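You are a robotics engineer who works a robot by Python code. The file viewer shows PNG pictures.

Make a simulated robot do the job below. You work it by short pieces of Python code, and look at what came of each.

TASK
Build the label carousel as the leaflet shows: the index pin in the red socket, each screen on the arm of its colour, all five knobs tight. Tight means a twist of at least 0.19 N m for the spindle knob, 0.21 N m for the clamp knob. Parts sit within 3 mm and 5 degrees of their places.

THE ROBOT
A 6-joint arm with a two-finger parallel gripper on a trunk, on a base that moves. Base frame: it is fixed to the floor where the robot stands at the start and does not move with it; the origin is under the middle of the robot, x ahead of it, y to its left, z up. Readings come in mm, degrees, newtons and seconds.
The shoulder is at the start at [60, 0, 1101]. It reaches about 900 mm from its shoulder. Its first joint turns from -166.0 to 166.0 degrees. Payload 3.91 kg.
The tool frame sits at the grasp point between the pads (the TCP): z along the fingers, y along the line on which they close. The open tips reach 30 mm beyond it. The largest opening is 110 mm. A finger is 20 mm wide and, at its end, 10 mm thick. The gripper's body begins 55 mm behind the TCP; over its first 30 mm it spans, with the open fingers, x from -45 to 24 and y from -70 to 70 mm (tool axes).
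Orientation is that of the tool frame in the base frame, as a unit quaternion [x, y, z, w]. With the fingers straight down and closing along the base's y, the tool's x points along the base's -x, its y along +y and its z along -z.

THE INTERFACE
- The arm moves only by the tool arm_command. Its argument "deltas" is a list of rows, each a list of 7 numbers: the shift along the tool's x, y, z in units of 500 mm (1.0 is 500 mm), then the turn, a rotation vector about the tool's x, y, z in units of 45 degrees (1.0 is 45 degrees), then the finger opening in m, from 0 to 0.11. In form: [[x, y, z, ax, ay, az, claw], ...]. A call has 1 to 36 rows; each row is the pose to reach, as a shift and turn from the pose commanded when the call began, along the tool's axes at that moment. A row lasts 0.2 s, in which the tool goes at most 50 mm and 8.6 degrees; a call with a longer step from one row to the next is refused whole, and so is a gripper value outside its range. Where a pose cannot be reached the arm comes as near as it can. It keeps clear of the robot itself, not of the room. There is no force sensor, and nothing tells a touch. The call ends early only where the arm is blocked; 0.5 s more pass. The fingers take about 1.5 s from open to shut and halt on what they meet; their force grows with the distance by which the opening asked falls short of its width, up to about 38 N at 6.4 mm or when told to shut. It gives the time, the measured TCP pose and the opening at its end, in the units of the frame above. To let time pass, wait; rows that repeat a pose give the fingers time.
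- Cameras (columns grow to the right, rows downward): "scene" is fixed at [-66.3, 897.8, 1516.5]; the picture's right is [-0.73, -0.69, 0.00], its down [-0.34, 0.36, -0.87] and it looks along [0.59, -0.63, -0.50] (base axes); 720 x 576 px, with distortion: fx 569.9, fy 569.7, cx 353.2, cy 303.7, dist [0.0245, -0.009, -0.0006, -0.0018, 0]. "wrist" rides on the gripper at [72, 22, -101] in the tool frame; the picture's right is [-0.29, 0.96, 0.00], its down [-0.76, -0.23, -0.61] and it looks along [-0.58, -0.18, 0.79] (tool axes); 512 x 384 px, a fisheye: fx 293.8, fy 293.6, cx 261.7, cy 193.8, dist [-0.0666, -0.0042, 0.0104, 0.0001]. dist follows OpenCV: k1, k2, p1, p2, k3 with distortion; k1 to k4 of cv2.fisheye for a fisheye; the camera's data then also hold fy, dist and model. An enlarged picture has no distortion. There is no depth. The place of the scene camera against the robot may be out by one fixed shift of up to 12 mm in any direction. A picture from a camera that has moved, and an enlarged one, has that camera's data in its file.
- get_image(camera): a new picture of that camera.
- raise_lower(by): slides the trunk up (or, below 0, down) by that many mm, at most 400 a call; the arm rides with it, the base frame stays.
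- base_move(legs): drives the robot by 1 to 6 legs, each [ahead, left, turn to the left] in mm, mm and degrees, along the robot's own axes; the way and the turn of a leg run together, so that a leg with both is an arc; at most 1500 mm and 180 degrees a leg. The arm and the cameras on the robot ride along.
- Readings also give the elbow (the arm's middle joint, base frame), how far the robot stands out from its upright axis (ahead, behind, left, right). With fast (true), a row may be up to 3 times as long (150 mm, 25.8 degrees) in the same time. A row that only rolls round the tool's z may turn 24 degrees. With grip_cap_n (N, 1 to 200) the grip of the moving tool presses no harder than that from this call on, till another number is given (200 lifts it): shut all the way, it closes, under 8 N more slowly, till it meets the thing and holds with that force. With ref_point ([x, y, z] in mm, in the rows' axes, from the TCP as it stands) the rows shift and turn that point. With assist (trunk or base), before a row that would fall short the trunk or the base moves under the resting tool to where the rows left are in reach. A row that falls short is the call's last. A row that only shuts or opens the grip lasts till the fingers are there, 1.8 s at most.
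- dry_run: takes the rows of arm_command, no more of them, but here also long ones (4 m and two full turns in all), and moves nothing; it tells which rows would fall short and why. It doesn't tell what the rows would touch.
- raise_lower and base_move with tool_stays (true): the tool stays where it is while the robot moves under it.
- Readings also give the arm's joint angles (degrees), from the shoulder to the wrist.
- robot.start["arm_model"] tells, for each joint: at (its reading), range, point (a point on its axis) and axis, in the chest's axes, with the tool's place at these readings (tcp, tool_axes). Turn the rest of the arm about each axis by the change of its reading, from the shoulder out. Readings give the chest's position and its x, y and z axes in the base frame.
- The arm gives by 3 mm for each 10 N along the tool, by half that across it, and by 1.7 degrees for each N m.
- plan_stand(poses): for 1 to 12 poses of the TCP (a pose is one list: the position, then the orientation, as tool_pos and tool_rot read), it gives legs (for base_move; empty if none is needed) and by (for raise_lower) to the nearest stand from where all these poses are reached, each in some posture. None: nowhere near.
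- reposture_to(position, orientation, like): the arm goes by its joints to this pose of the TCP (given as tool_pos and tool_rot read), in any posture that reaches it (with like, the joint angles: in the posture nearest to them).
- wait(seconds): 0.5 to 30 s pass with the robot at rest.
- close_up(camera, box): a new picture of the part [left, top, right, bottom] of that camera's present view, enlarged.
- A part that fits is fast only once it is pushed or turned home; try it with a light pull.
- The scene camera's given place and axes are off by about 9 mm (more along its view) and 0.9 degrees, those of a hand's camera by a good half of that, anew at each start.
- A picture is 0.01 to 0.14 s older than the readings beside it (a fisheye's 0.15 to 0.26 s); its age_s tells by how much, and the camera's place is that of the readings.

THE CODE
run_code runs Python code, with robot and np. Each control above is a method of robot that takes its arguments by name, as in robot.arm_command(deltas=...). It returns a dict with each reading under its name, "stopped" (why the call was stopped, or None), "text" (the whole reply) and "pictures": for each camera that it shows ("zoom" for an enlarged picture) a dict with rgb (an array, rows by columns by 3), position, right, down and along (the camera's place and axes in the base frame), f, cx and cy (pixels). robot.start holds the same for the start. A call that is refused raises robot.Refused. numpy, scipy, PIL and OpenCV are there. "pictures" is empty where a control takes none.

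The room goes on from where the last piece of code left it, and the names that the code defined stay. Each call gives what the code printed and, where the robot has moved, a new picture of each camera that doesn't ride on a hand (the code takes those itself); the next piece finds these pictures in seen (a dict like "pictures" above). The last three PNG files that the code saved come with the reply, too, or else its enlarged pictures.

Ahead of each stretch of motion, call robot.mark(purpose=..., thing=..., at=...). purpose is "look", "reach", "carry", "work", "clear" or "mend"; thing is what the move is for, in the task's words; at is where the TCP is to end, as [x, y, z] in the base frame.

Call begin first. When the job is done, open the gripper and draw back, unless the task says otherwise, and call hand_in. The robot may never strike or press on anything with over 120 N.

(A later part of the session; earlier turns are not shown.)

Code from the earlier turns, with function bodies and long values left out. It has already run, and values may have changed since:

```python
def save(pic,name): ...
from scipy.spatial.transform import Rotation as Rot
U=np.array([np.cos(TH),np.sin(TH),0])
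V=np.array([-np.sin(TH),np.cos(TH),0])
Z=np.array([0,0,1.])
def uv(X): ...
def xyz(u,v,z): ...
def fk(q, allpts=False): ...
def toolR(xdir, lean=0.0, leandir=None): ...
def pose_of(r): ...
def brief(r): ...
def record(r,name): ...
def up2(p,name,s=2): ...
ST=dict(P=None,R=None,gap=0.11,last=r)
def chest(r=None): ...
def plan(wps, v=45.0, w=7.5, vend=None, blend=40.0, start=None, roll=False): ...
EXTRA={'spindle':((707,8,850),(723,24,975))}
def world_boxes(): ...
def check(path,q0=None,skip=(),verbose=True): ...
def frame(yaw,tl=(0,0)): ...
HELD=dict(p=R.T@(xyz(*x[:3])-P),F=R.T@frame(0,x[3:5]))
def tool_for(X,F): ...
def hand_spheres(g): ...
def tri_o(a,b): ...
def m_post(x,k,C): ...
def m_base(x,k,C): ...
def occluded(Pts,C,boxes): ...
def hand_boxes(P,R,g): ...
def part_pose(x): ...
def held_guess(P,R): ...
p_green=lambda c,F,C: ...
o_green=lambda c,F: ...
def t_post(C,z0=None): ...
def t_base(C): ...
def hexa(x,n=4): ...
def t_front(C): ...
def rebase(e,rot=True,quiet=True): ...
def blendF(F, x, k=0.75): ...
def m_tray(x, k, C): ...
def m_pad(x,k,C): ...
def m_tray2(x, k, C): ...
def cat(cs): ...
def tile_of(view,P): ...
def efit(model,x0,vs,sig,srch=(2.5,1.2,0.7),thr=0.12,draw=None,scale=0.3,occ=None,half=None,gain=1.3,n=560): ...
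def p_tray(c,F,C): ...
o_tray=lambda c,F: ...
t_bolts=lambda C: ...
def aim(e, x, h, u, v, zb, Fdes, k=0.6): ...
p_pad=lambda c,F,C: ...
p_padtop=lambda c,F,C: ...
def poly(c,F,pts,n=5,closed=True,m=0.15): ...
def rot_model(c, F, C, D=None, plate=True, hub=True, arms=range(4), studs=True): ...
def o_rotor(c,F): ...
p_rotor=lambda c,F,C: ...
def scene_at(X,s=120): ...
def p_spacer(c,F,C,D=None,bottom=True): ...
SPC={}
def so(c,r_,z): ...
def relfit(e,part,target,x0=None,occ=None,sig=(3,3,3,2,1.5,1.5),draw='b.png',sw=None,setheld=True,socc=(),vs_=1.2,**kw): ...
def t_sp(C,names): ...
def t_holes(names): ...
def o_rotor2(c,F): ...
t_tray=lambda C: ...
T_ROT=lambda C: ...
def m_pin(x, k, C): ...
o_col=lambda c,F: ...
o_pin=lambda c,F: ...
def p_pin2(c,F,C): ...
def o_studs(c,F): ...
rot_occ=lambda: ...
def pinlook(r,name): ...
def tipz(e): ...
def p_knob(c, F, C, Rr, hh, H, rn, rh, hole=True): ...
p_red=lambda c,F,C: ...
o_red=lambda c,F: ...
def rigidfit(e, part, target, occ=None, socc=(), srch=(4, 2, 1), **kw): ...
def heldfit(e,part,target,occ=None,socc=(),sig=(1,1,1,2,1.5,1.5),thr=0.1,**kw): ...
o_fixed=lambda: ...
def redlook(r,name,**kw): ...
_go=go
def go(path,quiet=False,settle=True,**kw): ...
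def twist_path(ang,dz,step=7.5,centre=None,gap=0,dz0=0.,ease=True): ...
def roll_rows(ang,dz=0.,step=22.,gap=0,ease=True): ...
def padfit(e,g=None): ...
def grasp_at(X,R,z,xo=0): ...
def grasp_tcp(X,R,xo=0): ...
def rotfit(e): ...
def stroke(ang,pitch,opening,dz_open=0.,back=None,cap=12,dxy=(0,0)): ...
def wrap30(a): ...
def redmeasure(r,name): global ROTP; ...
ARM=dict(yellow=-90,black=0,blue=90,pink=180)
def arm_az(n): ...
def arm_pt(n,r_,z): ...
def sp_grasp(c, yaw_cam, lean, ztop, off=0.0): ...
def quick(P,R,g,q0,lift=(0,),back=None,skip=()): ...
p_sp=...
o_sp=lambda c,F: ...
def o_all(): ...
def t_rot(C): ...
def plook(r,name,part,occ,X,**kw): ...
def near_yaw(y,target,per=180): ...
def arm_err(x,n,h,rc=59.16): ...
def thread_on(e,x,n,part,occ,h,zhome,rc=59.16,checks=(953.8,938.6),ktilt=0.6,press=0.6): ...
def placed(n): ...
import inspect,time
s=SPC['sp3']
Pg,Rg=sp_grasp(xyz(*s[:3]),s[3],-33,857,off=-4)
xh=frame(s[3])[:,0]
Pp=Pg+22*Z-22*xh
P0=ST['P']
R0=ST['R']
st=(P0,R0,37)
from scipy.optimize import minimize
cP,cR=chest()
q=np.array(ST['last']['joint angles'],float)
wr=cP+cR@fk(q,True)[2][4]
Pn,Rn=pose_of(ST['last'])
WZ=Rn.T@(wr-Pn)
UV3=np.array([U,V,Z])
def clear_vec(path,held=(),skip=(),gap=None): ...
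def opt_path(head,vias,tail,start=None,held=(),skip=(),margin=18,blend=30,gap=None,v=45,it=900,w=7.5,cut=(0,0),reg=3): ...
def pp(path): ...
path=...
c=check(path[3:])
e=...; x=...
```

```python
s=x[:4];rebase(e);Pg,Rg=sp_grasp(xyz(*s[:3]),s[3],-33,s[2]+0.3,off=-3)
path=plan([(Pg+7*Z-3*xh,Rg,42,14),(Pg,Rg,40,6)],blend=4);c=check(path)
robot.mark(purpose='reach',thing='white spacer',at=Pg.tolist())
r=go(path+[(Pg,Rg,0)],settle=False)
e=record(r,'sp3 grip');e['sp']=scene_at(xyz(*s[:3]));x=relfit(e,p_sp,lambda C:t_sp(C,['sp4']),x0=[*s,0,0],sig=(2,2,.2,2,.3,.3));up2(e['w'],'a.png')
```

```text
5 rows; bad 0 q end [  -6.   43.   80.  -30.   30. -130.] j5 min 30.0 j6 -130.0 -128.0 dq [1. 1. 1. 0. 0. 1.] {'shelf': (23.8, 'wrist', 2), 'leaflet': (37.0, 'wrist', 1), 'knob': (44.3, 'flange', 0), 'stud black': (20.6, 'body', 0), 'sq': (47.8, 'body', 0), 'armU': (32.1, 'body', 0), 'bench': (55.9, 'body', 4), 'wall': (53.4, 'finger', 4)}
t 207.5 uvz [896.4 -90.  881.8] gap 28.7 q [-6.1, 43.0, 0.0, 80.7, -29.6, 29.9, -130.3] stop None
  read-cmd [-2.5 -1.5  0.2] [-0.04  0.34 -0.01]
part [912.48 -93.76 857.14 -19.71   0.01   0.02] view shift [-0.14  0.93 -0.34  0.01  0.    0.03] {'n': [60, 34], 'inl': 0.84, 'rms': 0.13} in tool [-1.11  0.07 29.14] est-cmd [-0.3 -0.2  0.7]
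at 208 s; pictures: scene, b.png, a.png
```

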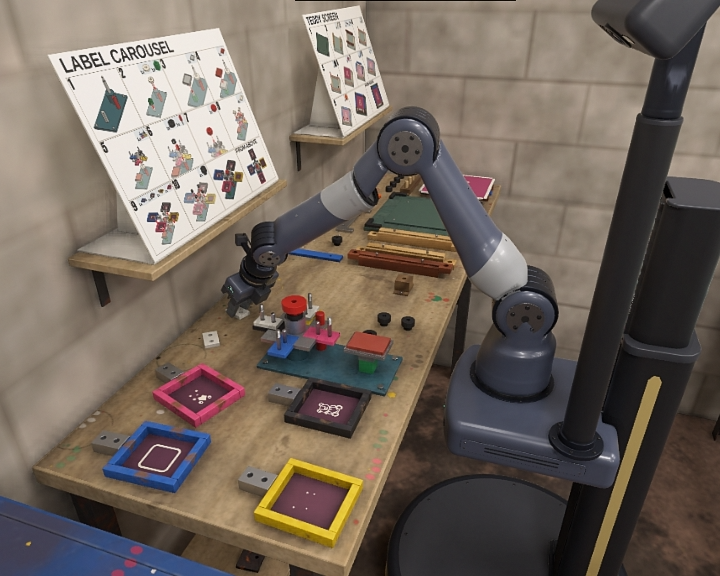

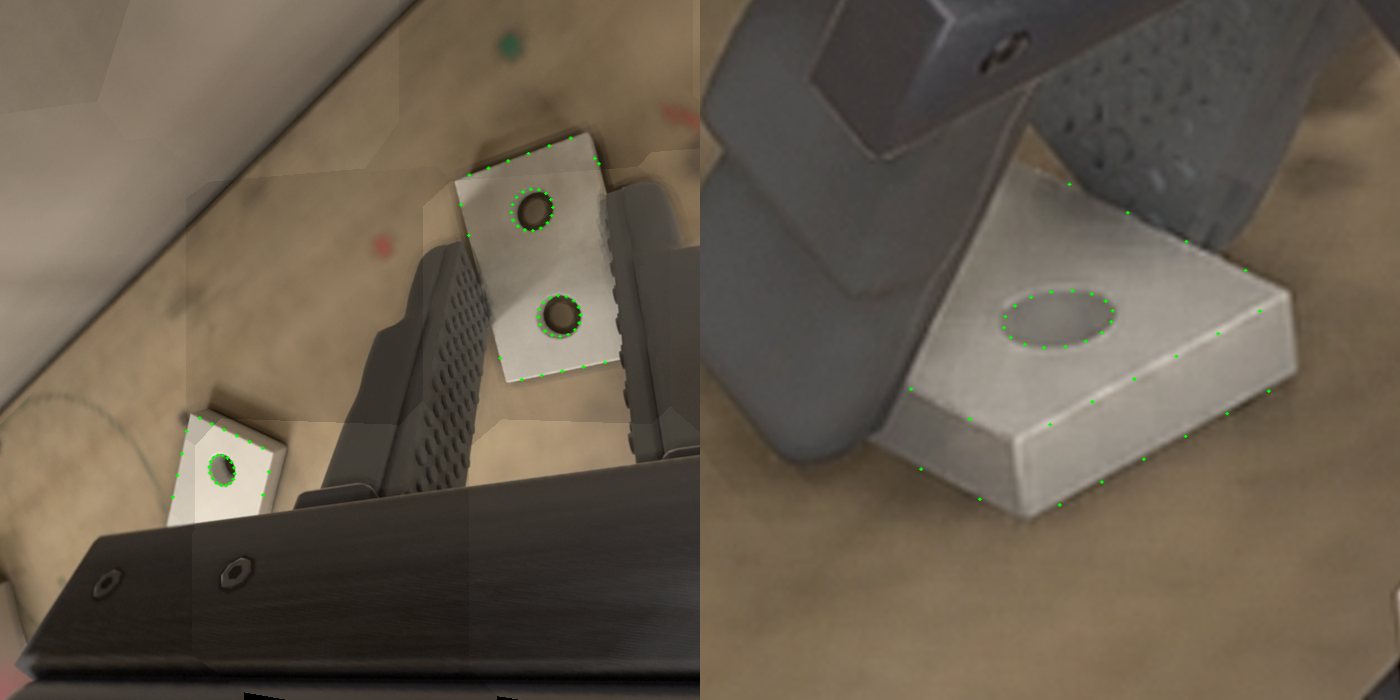

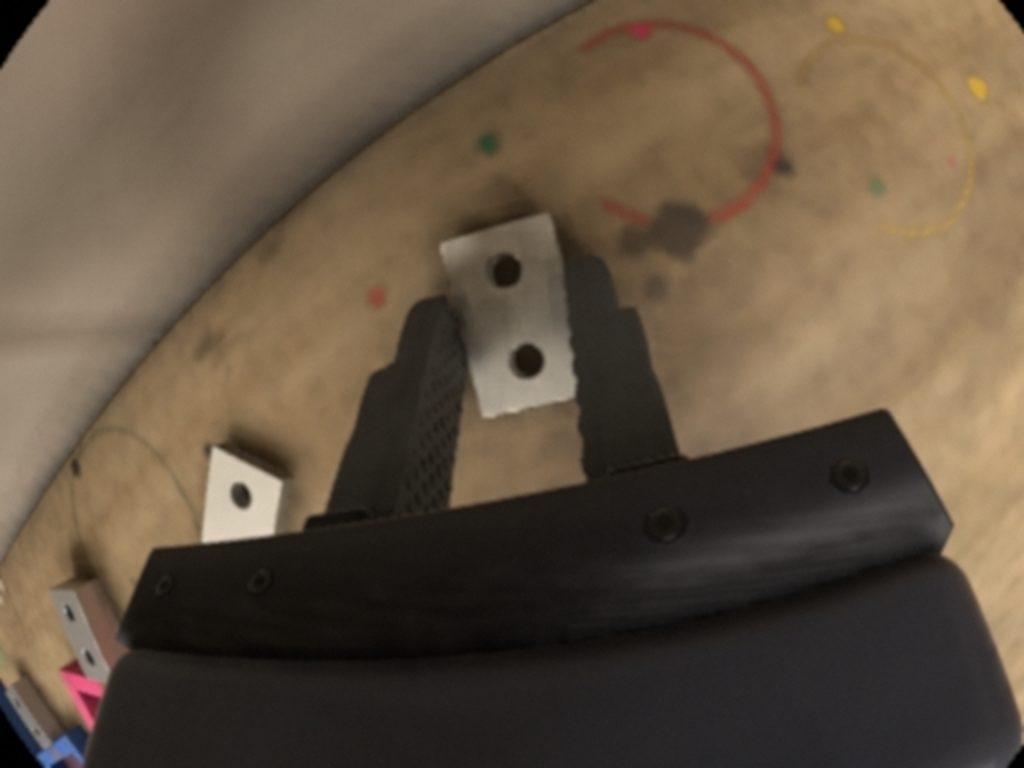

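```python
n='pink';rebase(e)
def held_sp(): return [(tuple(HELD['p']+HELD['F']@[a,b,-4]),6,'held') for a in(-20,0,20) for b in(-11,11)]
Ph,Rh=tool_for(arm_pt(n,59.16,957.6+8+4.5),frame(near_yaw(x[3],arm_az(n))));print(uv(Ph),near_yaw(x[3],arm_az(n)))
P0=ST['P']
path=opt_path([(P0+8*Z-2*xh,None,None,10)],[(820,-105,925,340,-33,-1),(690,-100,1005,350,-33,-1)],[(Ph+10*Z,Rh,None,35),(Ph,Rh,None,8)],held=held_sp(),cut=(1,3),it=600)
c=check(path);pp(path);d,ks=clear_vec(path,held_sp());print(dict(zip(ks,d.min(0).round())))
```

```text
[642.6  15.7 995.2] -0.030168029900039528
vias [[827.0, -111.0, 926.0, 344.0, -33.0], [610.0, -109.0, 1029.0, 355.0, -32.0]] cost 545 3s
15 rows; bad 0 q end [ -29.    0.  116.  -27.   38. -132.] j5 min 27.0 j6 -163.0 -130.0 dq [7. 8. 7. 5. 4. 9.] {'shelf': (17.9, 'cam', 3), 'leaflet': (30.8, 'cam', 3), 'wall': (57.1, 'finger', 0), 'knob': (17.0, 'body', 3), 'stud black': (21.2, 'body', 1), 'sq': (35.8, 'body', 2), 'armU': (27.9, 'body', 1), 'bench': (62.2, 'body', 0), 'stud yellow': (18.6, 'body', 3), 'armV': (36.7, 'finger', 5), 'pin': (32.3, 'finger', 14), 'stud pink': (15.0, 'finger', 14)}
897 -88 887 x340 | 872 -96 902 x341 | 836 -107 920 x343 | 799 -110 939 x345 | 761 -110 957 x347 | 723 -110 975 x349 | 685 -109 993 x351 | 647 -109 1011 x353 | 618 -103 1025 x354 | 618 -77 1023 x356 | 626 -46 1017 x357 | 634 -15 1011 x358 | 641 10 1004 x359 | 642 15 998 x359 | 642 15 995 x359
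{'shelf': np.float64(18.0), 'leaflet': np.float64(31.0), 'leaflet hi': np.float64(126.0), 'shelf2': np.float64(404.0), 'wall': np.float64(43.0), 'bracket': np.float64(214.0), 'bracket2': np.float64(63.0), 'knob': np.float64(9.0), 'pin': np.float64(25.0), 'tray': np.float64(48.0), 'stud yellow': np.float64(19.0), 'stud black': np.float64(21.0), 'stud blue': np.float64(61.0), 'stud pink': np.float64(5.0), 'pinkscreen': np.float64(106.0), 'sq': np.float64(36.0), 'armU': np.float64(28.0), 'armV': np.float64(33.0)}
at 208 s; pictures: none, as the robot has not moved
```

```python
path=plan([(P0+8*Z-2*xh,None,None,10),(xyz(827,-113,926),toolR(343,-33),None,45),(xyz(650,-108,1010),toolR(352,-33),None,45),(Ph+9*Z,Rh,None,35),(Ph,Rh,None,8)],blend=35)
c=check(path);pp(path);d,ks=clear_vec(path,held_sp());print({k:round(float(v)) for k,v in zip(ks,d.min(0)) if v<40});print(d[:,ks.index('knob')].round())
if c['bad']==0 and c['min']>12 and d.min()>4:
    robot.mark(purpose='carry',thing='white spacer',at=(Ph-47*Z).tolist())
    r=go(path);e,x=plook(r,'over pink',p_sp,o_sp,arm_pt(n,50,950));arm_err(x,n,8);up2(e['w'],'a.png')
```

```text
13 rows; bad 0 q end [ -29.    0.  116.  -27.   38. -132.] j5 min 27.0 j6 -155.0 -130.0 dq [7. 8. 7. 4. 3. 7.] {'shelf': (20.5, 'cam', 2), 'leaflet': (33.5, 'cam', 3), 'wall': (57.5, 'finger', 0), 'knob': (17.6, 'body', 3), 'stud black': (21.3, 'body', 1), 'sq': (36.1, 'body', 2), 'armU': (27.6, 'body', 1), 'bench': (62.6, 'body', 0), 'stud yellow': (16.1, 'body', 3), 'armV': (39.1, 'finger', 4), 'pin': (32.3, 'finger', 12), 'stud pink': (15.0, 'finger', 12)}
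896 -88 887 x340 | 869 -97 904 x341 | 832 -109 923 x342 | 793 -112 942 x344 | 753 -110 960 x346 | 714 -109 979 x348 | 675 -108 998 x350 | 651 -93 1008 x352 | 647 -61 1007 x354 | 645 -27 1006 x357 | 643 5 1004 x359 | 642 15 998 x359 | 642 15 995 x359
{'shelf': 19, 'leaflet': 32, 'knob': 8, 'pin': 25, 'stud yellow': 16, 'stud black': 21, 'stud pink': 5, 'sq': 36, 'armU': 28, 'armV': 31}
[54. 52. 24. 18. 22. 44. 72. 66. 39.  9.  8.  9.  9.]
t 210.6 uvz [639.7  12.7 996. ] gap 28.7 q [-28.7, -0.2, 0.0, 116.6, -26.3, 37.5, -132.6] stop None
  read-cmd [-2.9 -3.1  0.8] [ 0.04 -0.07 -0.02]
rigid [655.2   14.07 971.42   0.34   0.09  -0.08] [ 0.55  2.33 -0.64 -0.1   0.05  0.33] {'n': [117, 33], 'inl': 0.79, 'rms': 0.16}
part [655.2   14.13 971.49   0.19   0.07   0.41] view shift [ 0.01 -0.12 -0.12 -0.    0.    0.08] {'n': [169, 38], 'inl': 0.84, 'rms': 0.16} in tool [-1.02 -0.09 28.97] est-cmd [-2.2 -1.8  1.2]
   pink: radial 2.24 side 1.47 yaw 0.22 tilt [0.07 0.41] bottom z 963.49
at 211 s; pictures: scene, b.png, a.png
```

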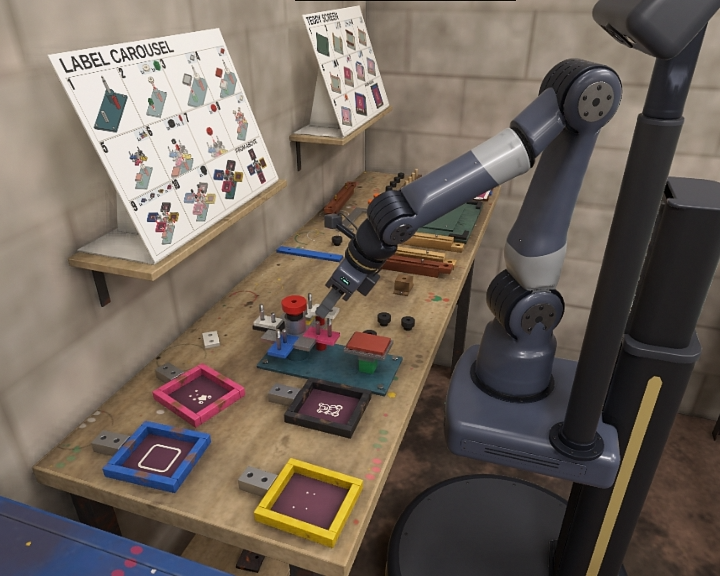

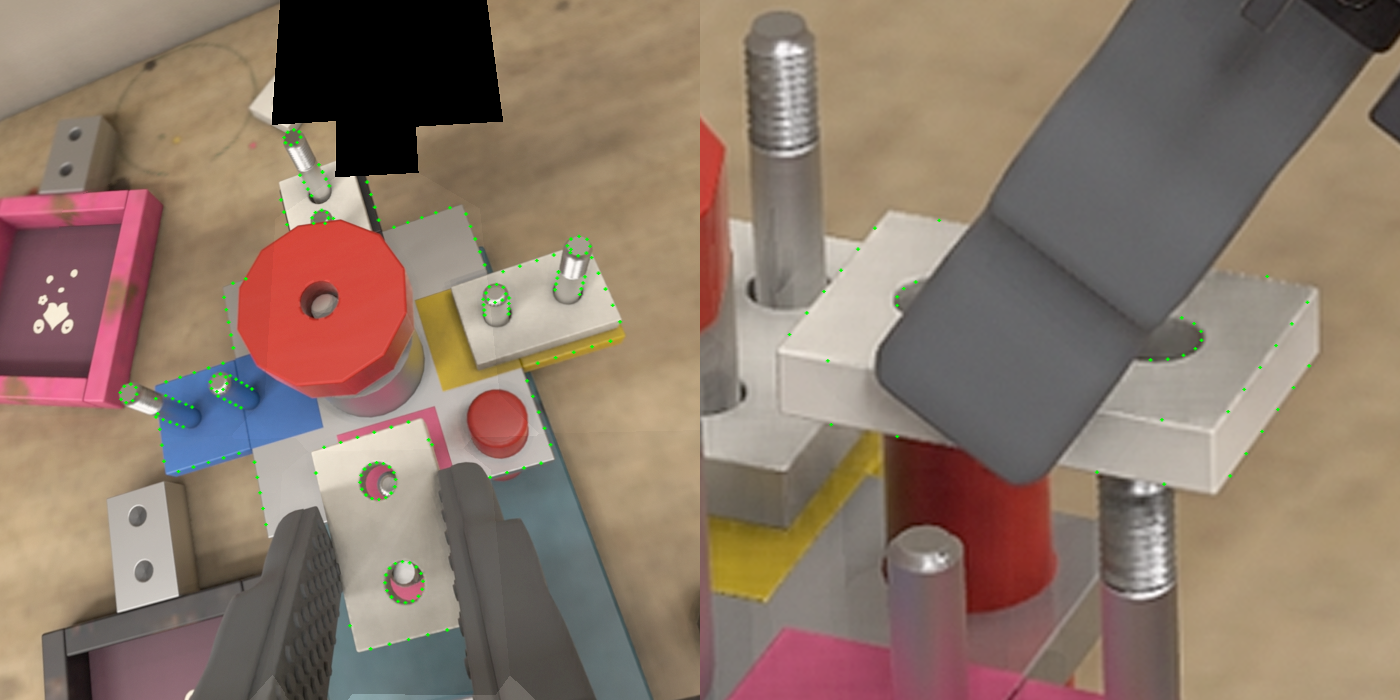

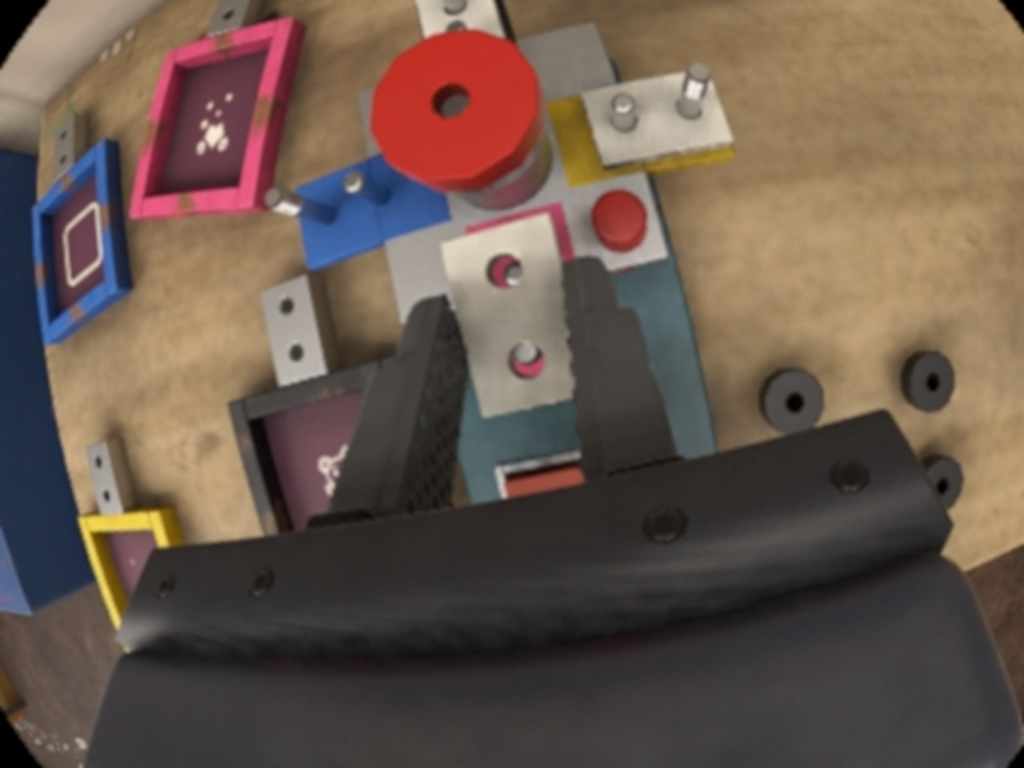

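```python
eP1=e
e,x,ok=thread_on(e,x,n,p_sp,o_sp,8,915.3);print(ok);brief(ST['last'])
```

```text
rigid [656.97  16.68 962.16   0.14   0.07   0.32] [ 0.3   1.28 -0.91 -0.07 -0.05  0.35] {'n': [115, 37], 'inl': 0.84, 'rms': 0.17}
part [656.89  16.61 962.26   0.06  -0.38   0.38] view shift [ 0.02 -0.12 -0.28  0.02 -0.01  0.08] {'n': [169, 35], 'inl': 0.87, 'rms': 0.17} in tool [-0.91 -0.11 28.59] est-cmd [-0.3  0.9  0.1]
   pink: radial 0.54 side -0.95 yaw 0.09 tilt [-0.38  0.38] bottom z 954.26
rigid [657.8   15.41 946.08  -0.09  -0.34   0.36] [-0.38  0.73 -0.36  0.02 -0.02  0.2 ] {'n': [126, 33], 'inl': 0.85, 'rms': 0.16}
part [657.86  15.24 946.01   0.09  -0.28   0.53] view shift [ 0.   -0.08 -0.05  0.01 -0.02  0.04] {'n': [165, 32], 'inl': 0.87, 'rms': 0.15} in tool [-0.88 -0.02 28.64] est-cmd [ 0.2  0.2 -0.5]
   pink: radial -0.41 side 0.41 yaw 0.12 tilt [-0.28  0.53] bottom z 938.01
rigid [657.65  16.17 923.22   0.02  -0.32   0.32] [ 0.61  1.75 -0.61 -0.01  0.11  0.13] {'n': [128, 31], 'inl': 0.79, 'rms': 0.17}
part [657.58  16.21 923.2    0.14   0.18   0.3 ] view shift [ 0.08 -0.06  0.12 -0.02  0.09  0.05] {'n': [182, 32], 'inl': 0.87, 'rms': 0.17} in tool [-1.03 -0.09 28.68] est-cmd [0.3 0.9 0.1]
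   pink: radial -0.16 side -0.63 yaw 0.17 tilt [0.18 0.3 ] bottom z 915.20
True
t 215.2 uvz [640.9  15.  948.3] gap 28.7 q [-29.0, 5.9, 0.0, 121.1, -35.5, 28.1, -121.6] stop None
at 215 s; pictures: scene, b.png
```

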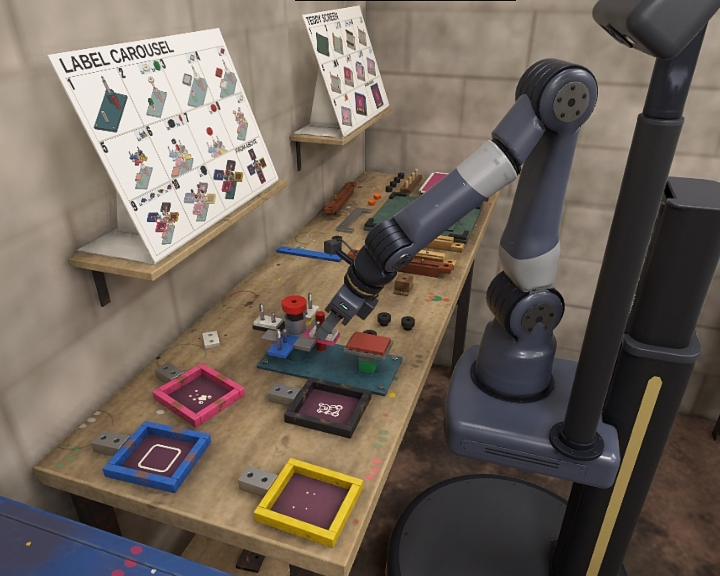

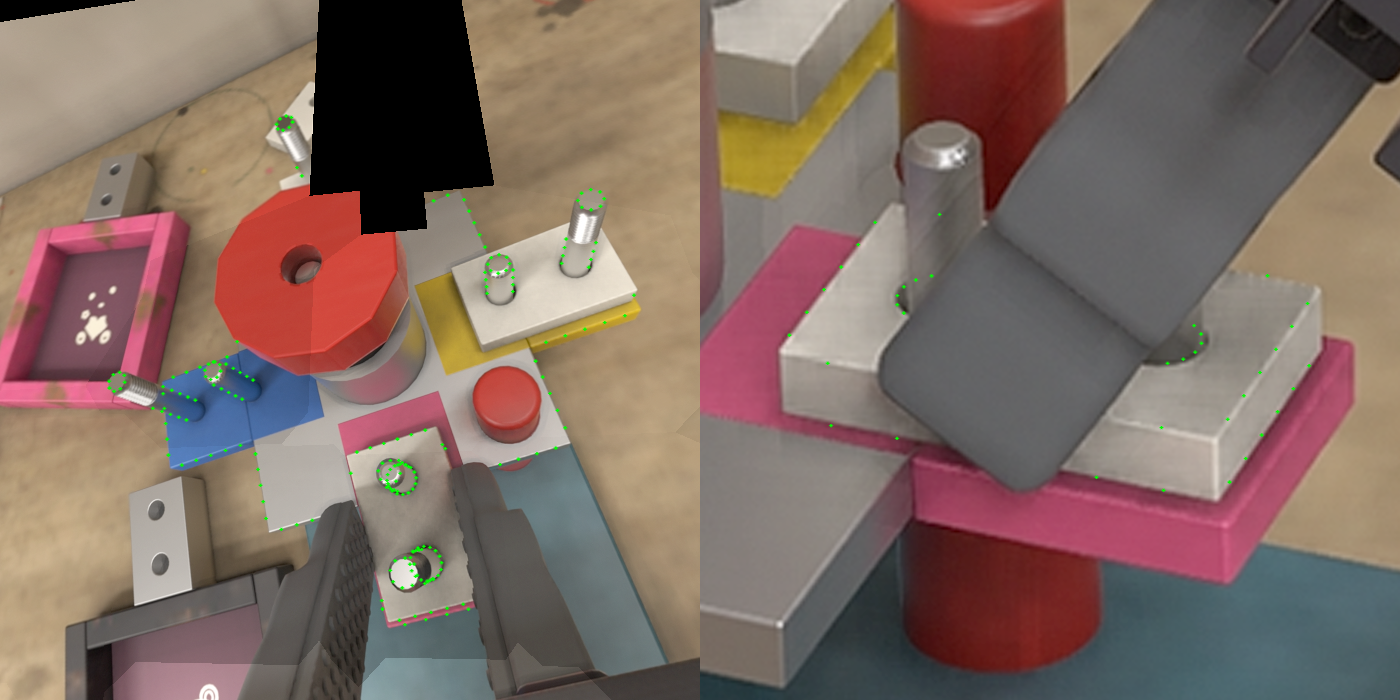

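```python
placed('pink');eP2=e;rebase(e,rot=False)
def abox(n,r0,r1,w,z):
    a=np.array([uv(arm_pt(n,r_,0)+s_*w*frame(arm_az(n))[:,1]) for r_ in(r0,r1) for s_ in(-1,1)]);return (np.r_[a.min(0)[:2],850],np.r_[a.max(0)[:2],z])
for k in ARM: EXTRA['in '+k]=abox(k,43,51.2,4,943);EXTRA['sp '+k]=abox(k,35,83.2,15,923.5)
s=SPC['sp4'];xh=frame(s[3])[:,0];P0=ST['P'];R0=ST['R'];st=(P0,R0,37)
for ln in(-38,-41,-44):
  for off in (0,3):
    Pg,Rg=sp_grasp(xyz(*s[:3]),s[3],ln,857.3,off=off);Pp=Pg+18*Z-20*xh
    d,ks=clear_vec([(Pg,Rg,40),(Pp,Rg,44)]);print(ln,off,uv(Pg),[{k:round(float(v)) for k,v in zip(ks,dd) if v<30} for dd in d])
    quick(Pg,Rg,40,[3,50,0,70,-30,30,-90])
```

```text
-38 0 [900.2  34.  880.8] [{'shelf': 26, 'stud black': 24, 'pinkscreen': 29, 'sq': 26, 'armU': 8, 'sp black': 12}, {'shelf': 11, 'leaflet': 25, 'stud black': 25, 'pinkscreen': 27, 'sq': 23, 'armU': 21, 'sp black': 18}]
1 rows; bad 0 q end [-24.  55.  60. -42.  63. -83.] j5 min 30.0 j6 -90.0 -83.0 dq [27.  5. 10. 12. 33.  7.] {'shelf': (28.3, 'wrist', 0), 'leaflet': (41.5, 'wrist', 0), 'wall': (41.2, 'body', 0), 'knob': (51.5, 'body', 0), 'stud black': (23.9, 'body', 0), 'pinkscreen': (28.7, 'body', 0), 'sq': (26.2, 'body', 0), 'armU': (7.9, 'body', 0), 'armV': (54.7, 'body', 0), 'in black': (42.2, 'body', 0), 'sp black': (11.9, 'body', 0), 'sp blue': (55.7, 'body', 0), 'bench': (49.4, 'body', 0)}
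-38 3 [902.   31.7 880.8] [{'shelf': 26, 'stud black': 23, 'pinkscreen': 29, 'sq': 28, 'armU': 7, 'sp black': 11}, {'shelf': 11, 'leaflet': 24, 'stud black': 25, 'pinkscreen': 29, 'sq': 24, 'armU': 21, 'sp black': 18}]
1 rows; bad 0 q end [-24.  55.  60. -42.  63. -83.] j5 min 30.0 j6 -90.0 -83.0 dq [27.  5. 10. 12. 33.  7.] {'shelf': (28.3, 'wrist', 0), 'leaflet': (41.4, 'wrist', 0), 'wall': (39.4, 'body', 0), 'knob': (52.1, 'body', 0), 'stud black': (23.4, 'body', 0), 'pinkscreen': (28.7, 'body', 0), 'sq': (28.0, 'body', 0), 'armU': (6.8, 'body', 0), 'armV': (56.4, 'body', 0), 'in black': (42.4, 'body', 0), 'sp black': (10.9, 'body', 0), 'sp blue': (57.6, 'body', 0), 'bench': (49.4, 'body', 0)}
-41 0 [899.2  35.2 880.2] [{'stud black': 23, 'pinkscreen': 24, 'sq': 22, 'armU': 9, 'sp black': 11}, {'shelf': 20, 'stud black': 24, 'pinkscreen': 26, 'sq': 20, 'armU': 20, 'sp black': 18}]
1 rows; bad 0 q end [-25.  56.  61. -46.  63. -80.] j5 min 30.0 j6 -90.0 -80.0 dq [28.  6.  9. 16. 33. 10.] {'shelf': (35.6, 'wrist', 0), 'leaflet': (49.1, 'wrist', 0), 'wall': (44.1, 'body', 0), 'knob': (50.9, 'body', 0), 'stud black': (23.5, 'body', 0), 'pinkscreen': (24.5, 'body', 0), 'sq': (21.6, 'body', 0), 'armU': (8.9, 'body', 0), 'armV': (50.3, 'body', 0), 'in black': (42.1, 'body', 0), 'sp black': (11.4, 'body', 0), 'sp blue': (52.0, 'body', 0), 'bench': (45.2, 'body', 0)}
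-41 3 [901.1  32.9 880.2] [{'stud black': 24, 'pinkscreen': 24, 'sq': 23, 'armU': 8, 'sp black': 12}, {'shelf': 20, 'stud black': 24, 'pinkscreen': 28, 'sq': 22, 'armU': 19, 'sp black': 17}]
1 rows; bad 0 q end [-25.  56.  61. -46.  63. -80.] j5 min 30.0 j6 -90.0 -80.0 dq [28.  6.  9. 16. 33. 10.] {'shelf': (35.5, 'wrist', 0), 'leaflet': (48.9, 'wrist', 0), 'wall': (42.2, 'body', 0), 'knob': (51.3, 'body', 0), 'stud black': (23.9, 'body', 0), 'pinkscreen': (24.5, 'body', 0), 'sq': (22.8, 'body', 0), 'armU': (7.8, 'body', 0), 'armV': (52.1, 'body', 0), 'in black': (42.2, 'body', 0), 'sp black': (11.9, 'body', 0), 'sp blue': (53.8, 'body', 0), 'bench': (45.2, 'body', 0)}
-44 0 [898.3  36.4 879.5] [{'stud black': 23, 'pinkscreen': 20, 'sq': 17, 'armU': 7, 'sp black': 10}, {'shelf': 30, 'stud black': 23, 'pinkscreen': 25, 'sq': 18, 'armU': 19, 'sp black': 18}]
1 rows; bad 0 q end [-26.  56.  62. -50.  64. -77.] j5 min 30.0 j6 -90.0 -77.0 dq [29.  6.  8. 20. 34. 13.] {'shelf': (43.8, 'wrist', 0), 'leaflet': (57.5, 'wrist', 0), 'wall': (46.6, 'finger', 0), 'knob': (50.5, 'body', 0), 'stud black': (23.3, 'body', 0), 'pinkscreen': (20.1, 'body', 0), 'sq': (17.5, 'body', 0), 'armU': (7.1, 'body', 0), 'armV': (46.5, 'body', 0), 'in black': (42.1, 'body', 0), 'sp black': (10.4, 'body', 0), 'sp blue': (48.8, 'body', 0), 'bench': (40.8, 'body', 0)}
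-44 3 [900.1  34.1 879.5] [{'stud black': 23, 'pinkscreen': 20, 'sq': 18, 'armU': 8, 'sp black': 11}, {'shelf': 29, 'stud black': 23, 'pinkscreen': 27, 'sq': 20, 'armU': 18, 'sp black': 17}]
1 rows; bad 0 q end [-26.  56.  61. -50.  63. -77.] j5 min 30.0 j6 -90.0 -77.0 dq [29.  6.  9. 20. 33. 13.] {'shelf': (43.5, 'wrist', 0), 'leaflet': (57.1, 'wrist', 0), 'wall': (44.8, 'finger', 0), 'knob': (50.7, 'body', 0), 'stud black': (23.4, 'body', 0), 'pinkscreen': (20.1, 'body', 0), 'sq': (18.4, 'body', 0), 'armU': (8.3, 'body', 0), 'armV': (48.3, 'body', 0), 'in black': (42.1, 'body', 0), 'sp black': (11.2, 'body', 0), 'sp blue': (50.7, 'body', 0), 'bench': (40.8, 'body', 0)}
at 215 s; pictures: none, as the robot has not moved
```

```python
Pg,Rg=sp_grasp(xyz(*s[:3]),s[3],-41,857.3,off=0);Pp=Pg+18*Z-18*xh
path=opt_path([(P0+46*Z-6*U,None,None,22)],[(690,115,1000,340,-37,40),(810,125,930,315,-41,44)],[(Pp,Rg,44,25)],start=st,cut=(3,0),it=1000,skip=('stud pink','in pink','sp pink'))
c=check(path[2:]);pp(path)
```

```text
vias [[696.0, 154.0, 987.0, 337.0, -36.0], [824.0, 121.0, 939.0, 316.0, -39.0]] cost 542 3s
13 rows; bad 0 q end [-27.  54.  61. -45.  65. -80.] j5 min 28.0 j6 -127.0 -80.0 dq [ 6.  7.  9.  6.  9. 14.] {'knob': (17.8, 'finger', 1), 'pin': (30.2, 'finger', 0), 'tray': (56.3, 'finger', 0), 'stud pink': (9.5, 'finger', 0), 'sq': (17.3, 'body', 10), 'armU': (19.2, 'body', 12), 'in blue': (36.3, 'finger', 2), 'sp blue': (22.9, 'finger', 5), 'in pink': (22.2, 'finger', 1), 'sp pink': (37.1, 'finger', 0), 'stud blue': (18.1, 'finger', 3), 'armV': (26.0, 'finger', 5), 'shelf': (17.9, 'cam', 7), 'leaflet': (30.9, 'cam', 7), 'pinkscreen': (19.3, 'finger', 10), 'sp black': (17.1, 'body', 12), 'stud black': (22.6, 'body', 11), 'in black': (41.6, 'body', 11), 'bench': (63.2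, 'body', 12), 'wall': (55.2, 'body', 12)}
642 16 954 x0 | 639 16 972 x0 | 640 22 989 x359 | 653 54 991 x353 | 670 94 989 x346 | 687 132 987 x340 | 715 147 979 x333 | 753 138 965 x327 | 792 129 950 x320 | 824 117 937 x315 | 841 101 928 x313 | 855 85 918 x312 | 870 69 909 x310 | 883 54 901 x308 | 888 49 898 x308
at 215 s; pictures: none, as the robot has not moved
```

```python
robot.mark(purpose='clear',thing='white spacer',at=(P0+46*Z-6*U).tolist())
_go([(P0,R0,37)]+path[:3],quiet=True)
robot.mark(purpose='reach',thing='white spacer',at=Pg.tolist())
r=go(path[3:]);e=record(r,'sp4 hover');e['sp']=scene_at(xyz(*s[:3]))
x=relfit(e,p_sp,None,x0=[*s,0,0],sig=(2,2,.2,2,.01,.01),setheld=False,vs_=2,srch=(4,2,1,.7));up2(e['w'],'a.png')
save(scene_at(xyz(830,50,920),150),'c.png')
```

```text
t 220.7 uvz [885.6  48.7 897.6] gap 44.5 q [-27.2, 53.2, 0.0, 61.8, -45.1, 65.5, -79.5] stop None
  read-cmd [-2.5 -0.6 -0.6] [ 0.02  0.12 -0.31]
part [909.31  22.03 857.34 -52.01   0.    -0.  ] view shift [ 3.3   1.13 -1.83 -0.   -0.    0.  ] {'n': [67, 9], 'inl': 0.93, 'rms': 0.13} in tool [ 0.28  0.79 51.46] est-cmd [ 1.2 -0.  -2.1]
at 221 s; pictures: scene, b.png, a.png, c.png
```

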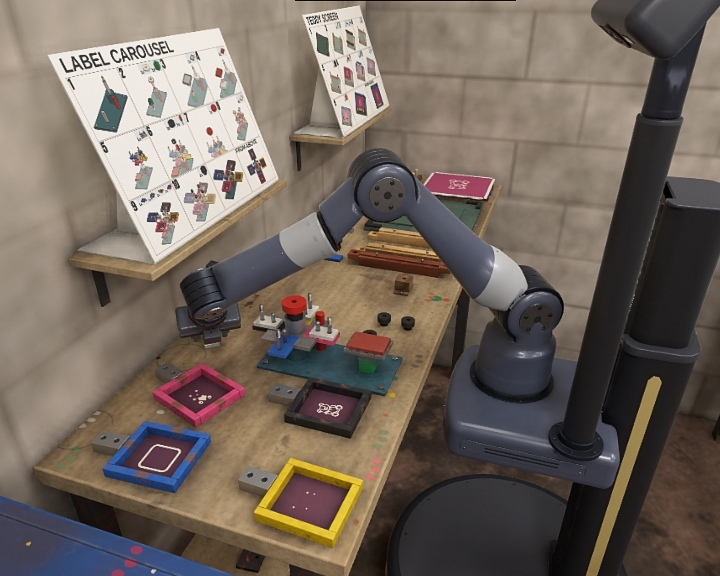

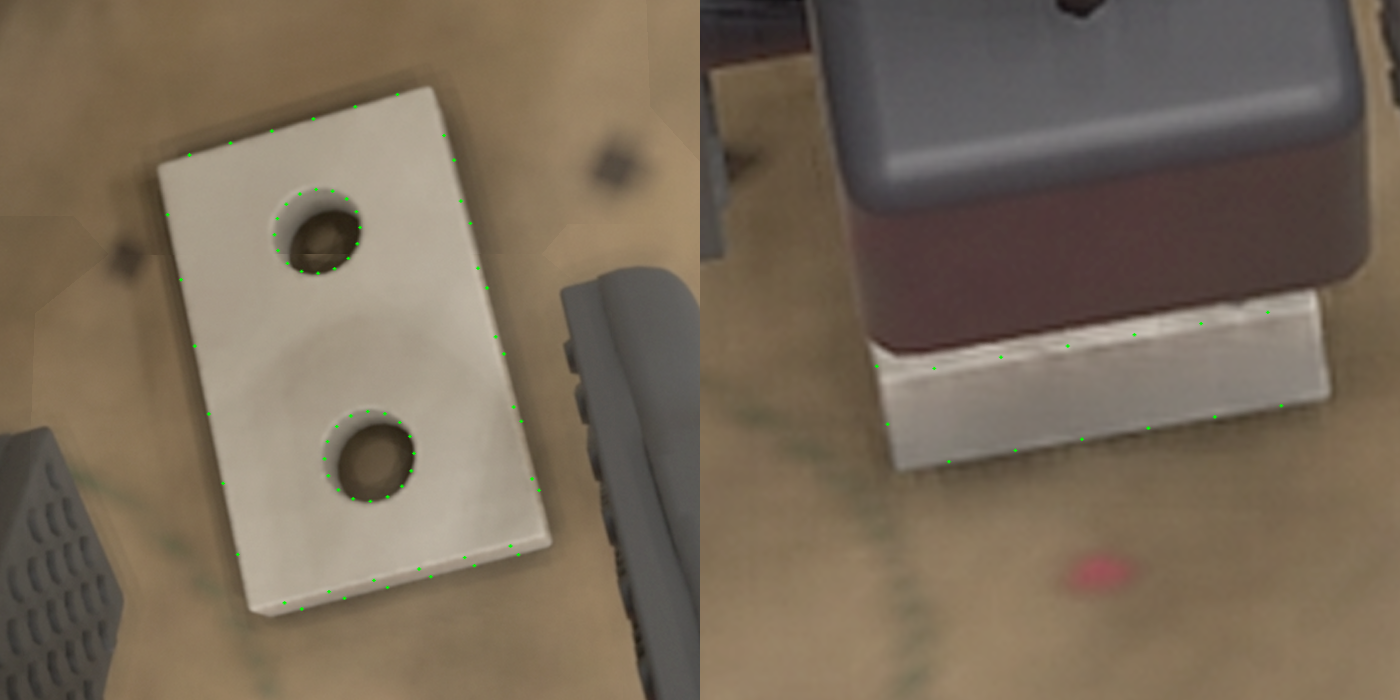

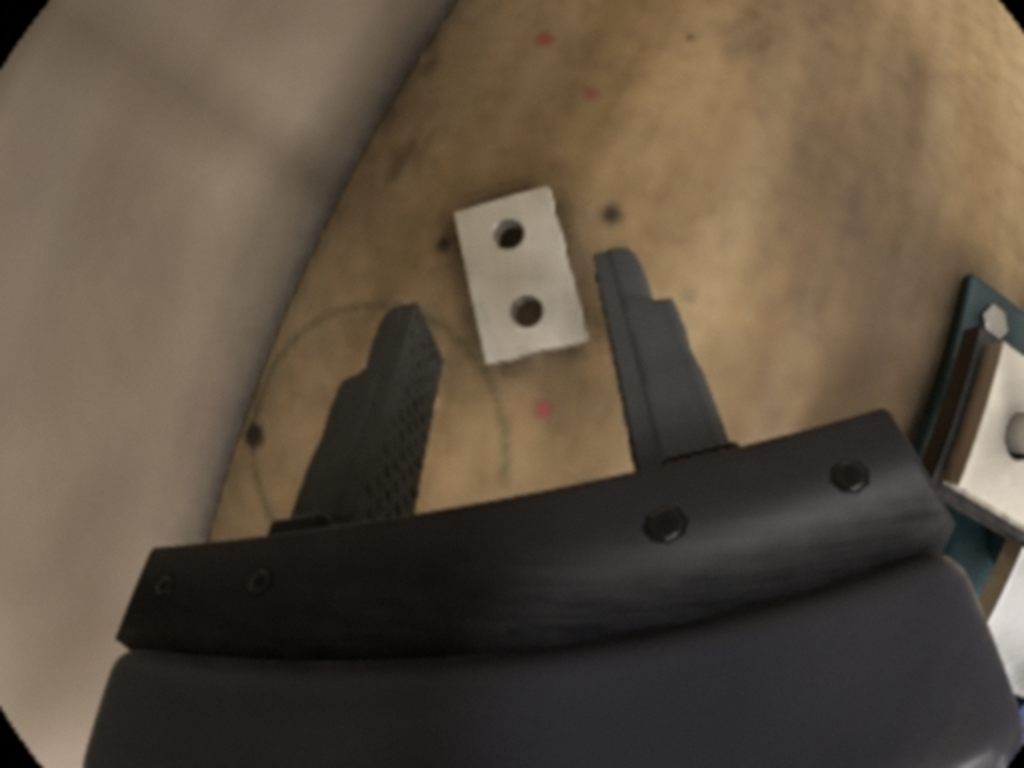

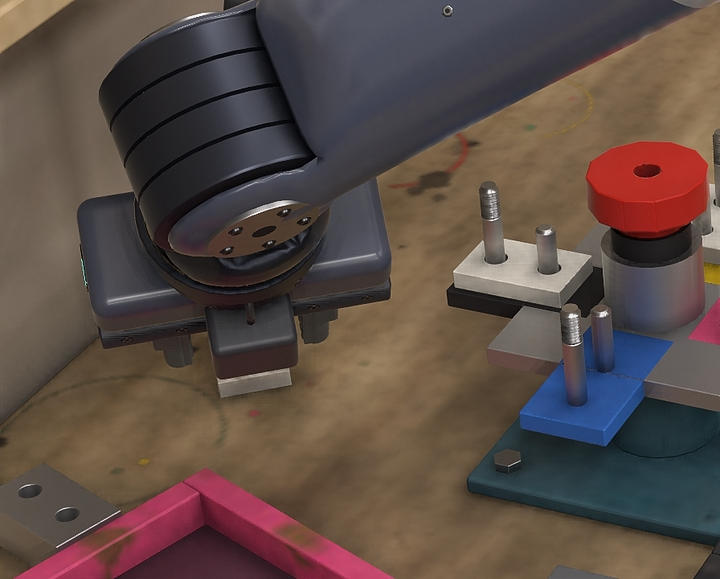

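```python
def _hs(g):
    o=[]
    for sy in(-1,1):
        for z in(25,10,-10,-30,-50):
            for x in(-5,5): o.append(((x,sy*(g/2+5+(2 if z<15 else 0)),z),5.5+(2 if z<15 else 0),'finger'))
    for x in(-17,17):
        for y in(-63,-42,-21,0,21,42,63):
            for z in(-62,-82,-102): o.append(((x,y,z),10,'body'))
    for y in(-13,13):
        for z in(-63,-85,-105): o.append(((-38,y,z),10,'body'))
    o+=[((0,0,-125),42,'flange'),((0,0,-160),46,'flange'),((86,26,-121),24,'cam'),((75,23,-104),14,'cam'),((55,17,-130),12,'cam')]
    return o
s=x[:4];rebase(e);Pg,Rg=sp_grasp(xyz(*s[:3]),s[3],-41,s[2]+0.0,off=0)
path=plan([(Pg+7*Z-3*xh,Rg,42,12),(Pg,Rg,40,6)],blend=4);c=check(path)
r=go(path+[(Pg,Rg,0)],settle=False)
e=record(r,'sp4 grip');e['sp']=scene_at(xyz(*s[:3]));x=relfit(e,p_sp,None,x0=[*s,0,0],sig=(1,1,.2,2,.3,.3));up2(e['w'],'a.png')
```

```text
5 rows; bad 0 q end [-25.  56.  61. -46.  63. -80.] j5 min 63.0 j6 -80.0 -80.0 dq [1. 1. 1. 0. 1. 0.] {'shelf': (22.0, 'wrist', 0), 'leaflet': (35.9, 'wrist', 0), 'wall': (41.1, 'body', 4), 'knob': (50.3, 'body', 0), 'stud black': (21.2, 'body', 3), 'pinkscreen': (22.9, 'body', 4), 'sq': (33.7, 'body', 0), 'armU': (5.2, 'body', 3), 'in black': (40.2, 'body', 3), 'sp black': (8.2, 'body', 2), 'bench': (43.5, 'body', 4)}
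t 222.5 uvz [898.5  33.5 882.2] gap 28.5 q [-25.5, 54.9, 0.0, 61.7, -46.4, 63.2, -79.4] stop None
  read-cmd [-0.9 -1.3  2. ] [-0.28 -0.29  0.02]
part [909.1   22.11 857.39 -51.81  -0.01  -0.04] view shift [ 2.1   0.7  -1.15  0.    0.   -0.  ] {'n': [48, 7], 'inl': 0.93, 'rms': 0.14} in tool [-3.69  0.08 28.95] est-cmd [-0.3  0.3  1.3]
at 223 s; pictures: scene, b.png, a.png
```

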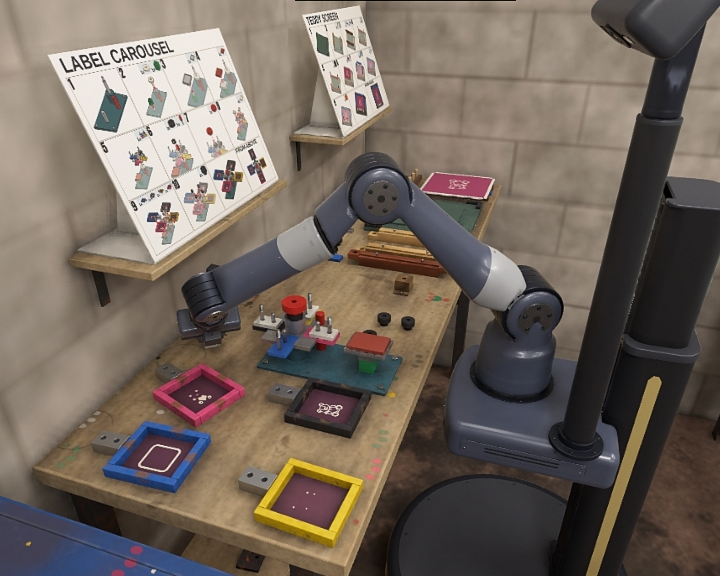

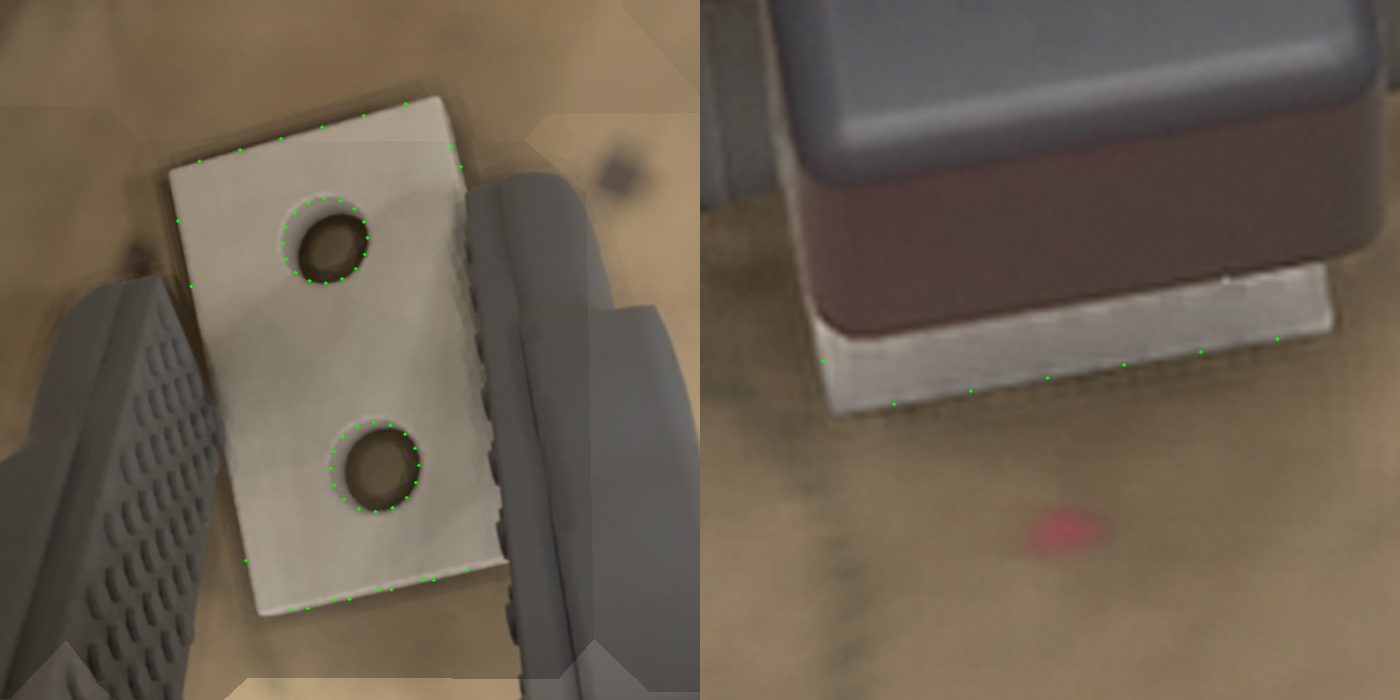

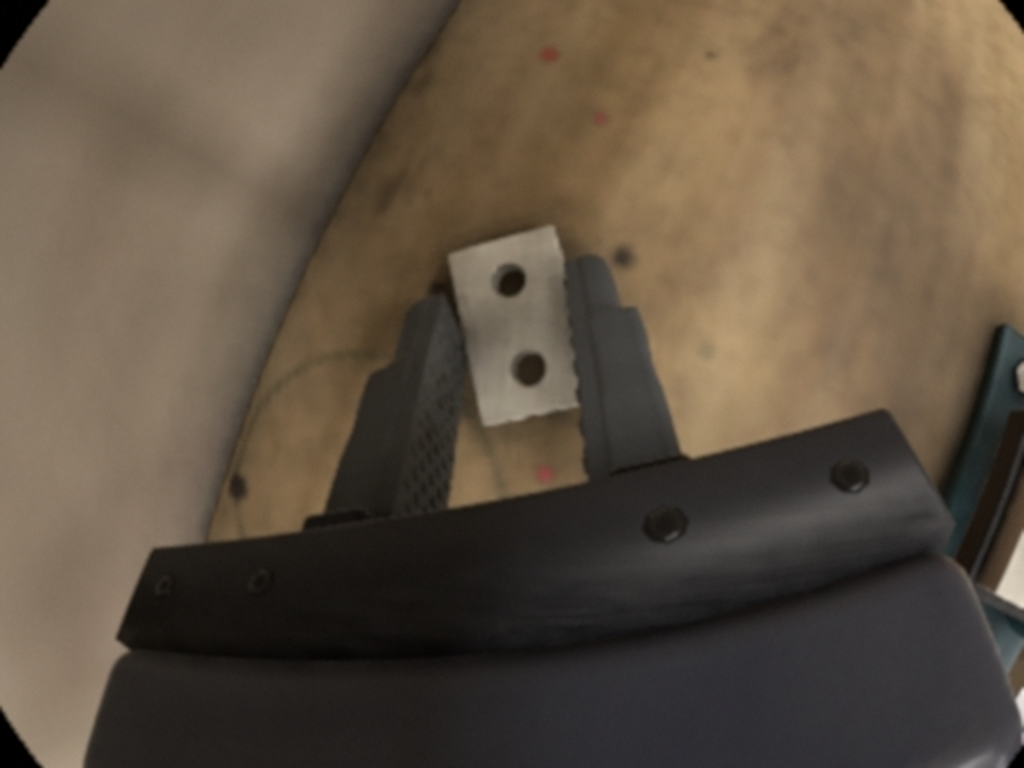

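```python
n='blue';rebase(e)
yw=near_yaw(x[3],arm_az(n));print(yw)
yw=arm_az(n)-180
Ph,Rh=tool_for(arm_pt(n,59.16,957.6+8+4.5),frame(yw));print(uv(Ph),yw)
P0=ST['P']
path=opt_path([(P0+12*Z-5*xh,None,None,12)],[(835,115,925,300,-41,-1),(750,140,995,278,-41,-1)],[(Ph+9*Z,Rh,None,35),(Ph,Rh,None,8)],held=held_sp(),cut=(1,3),it=600,margin=15)
c=check(path);pp(path);d,ks=clear_vec(path,held_sp());print({k:round(float(v)) for k,v in zip(ks,d.min(0)) if v<40})
```

```text
-90.03016802990005
[716.7  91.  994.3] -90.03016802990005
vias [[857.0, 85.0, 923.0, 302.0, -43.0], [753.0, 108.0, 998.0, 277.0, -41.0]] cost 345 3s
10 rows; bad 0 q end [-38.  42.  65. -31. 101. -49.] j5 min 63.0 j6 -80.0 -49.0 dq [4. 3. 4. 3. 7. 5.] {'shelf': (14.3, 'wrist', 2), 'leaflet': (25.7, 'wrist', 3), 'wall': (42.8, 'body', 0), 'knob': (25.3, 'finger', 9), 'stud black': (21.1, 'body', 0), 'pinkscreen': (27.8, 'finger', 2), 'sq': (30.9, 'finger', 4), 'armU': (5.6, 'body', 0), 'in black': (40.0, 'body', 0), 'sp black': (8.0, 'body', 0), 'bench': (49.0, 'body', 0), 'stud blue': (15.0, 'finger', 6), 'armV': (44.4, 'finger', 5), 'in blue': (29.4, 'finger', 9), 'sp blue': (40.9, 'finger', 5)}
898 36 886 x308 | 889 47 898 x307 | 865 73 916 x303 | 838 88 936 x297 | 809 95 957 x290 | 780 102 978 x283 | 751 104 995 x276 | 724 94 1001 x271 | 716 91 997 x270 | 716 91 994 x270
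{'shelf': 15, 'leaflet': 26, 'knob': 9, 'stud black': 21, 'stud blue': 5, 'pinkscreen': 17, 'sq': 30, 'armU': 6, 'in black': 40, 'sp black': 8, 'in blue': 18, 'sp blue': 37}
at 223 s; pictures: none, as the robot has not moved
```

```python
path=plan([(P0+12*Z-5*xh,None,None,12),(xyz(850,92,922),toolR(301,-43),None,45),(xyz(752,110,1003),toolR(277,-41),None,45),(Ph+10*Z,Rh,None,35),(Ph,Rh,None,8)],blend=30)
c=check(path);d,ks=clear_vec(path,held_sp());print({k:round(float(v)) for k,v in zip(ks,d.min(0)) if v<40},d[:,ks.index('stud blue')].round())
if c['bad']==0 and c['worst']['shelf'][0]>12 and d.min()>4:
    robot.mark(purpose='carry',thing='white spacer',at=(Ph-47*Z).tolist())
    r=go(path);e,x=plook(r,'over blue',p_sp,o_sp,arm_pt(n,50,950));arm_err(x,n,8);up2(e['w'],'a.png')
```

```text
10 rows; bad 0 q end [-38.  42.  65. -31. 101. -49.] j5 min 63.0 j6 -80.0 -49.0 dq [4. 3. 4. 3. 7. 5.] {'shelf': (17.4, 'wrist', 2), 'leaflet': (29.0, 'wrist', 3), 'wall': (42.8, 'body', 0), 'knob': (25.3, 'finger', 9), 'stud black': (21.1, 'body', 0), 'pinkscreen': (23.7, 'finger', 2), 'sq': (30.4, 'finger', 4), 'armU': (5.6, 'body', 0), 'in black': (40.0, 'body', 0), 'sp black': (8.0, 'body', 0), 'bench': (49.2, 'body', 0), 'stud blue': (15.8, 'finger', 9), 'armV': (45.5, 'body', 2), 'in blue': (29.4, 'finger', 9), 'sp blue': (41.7, 'finger', 5)}
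{'shelf': 18, 'leaflet': 29, 'knob': 9, 'stud black': 21, 'stud blue': 5, 'pinkscreen': 13, 'sq': 30, 'armU': 6, 'in black': 40, 'sp black': 8, 'in blue': 18, 'sp blue': 37} [72. 59. 43. 32. 43. 31. 17. 12.  8.  5.]
t 225.0 uvz [713.6  89.6 994.5] gap 28.5 q [-38.5, 40.9, 0.0, 65.8, -30.8, 100.4, -48.4] stop None
  read-cmd [-3.2 -1.4  0.2] [ 0.47 -0.15  0.13]
rigid [716.16  74.89 970.15 -89.87   0.25  -0.32] [ 2.31  2.09 -1.14 -0.06 -0.04  0.13] {'n': [103, 9], 'inl': 0.74, 'rms': 0.15}
part [715.88  75.01 970.2  -89.67  -0.06  -0.33] view shift [-0.16  0.02 -0.01 -0.02 -0.04  0.05] {'n': [160, 9], 'inl': 0.88, 'rms': 0.15} in tool [-3.75  0.23 28.83] est-cmd [-0.7  0.1  0.1]
   blue: radial 0.27 side 0.64 yaw 0.36 tilt [-0.06 -0.33] bottom z 962.20
at 225 s; pictures: scene, b.png, a.png
```

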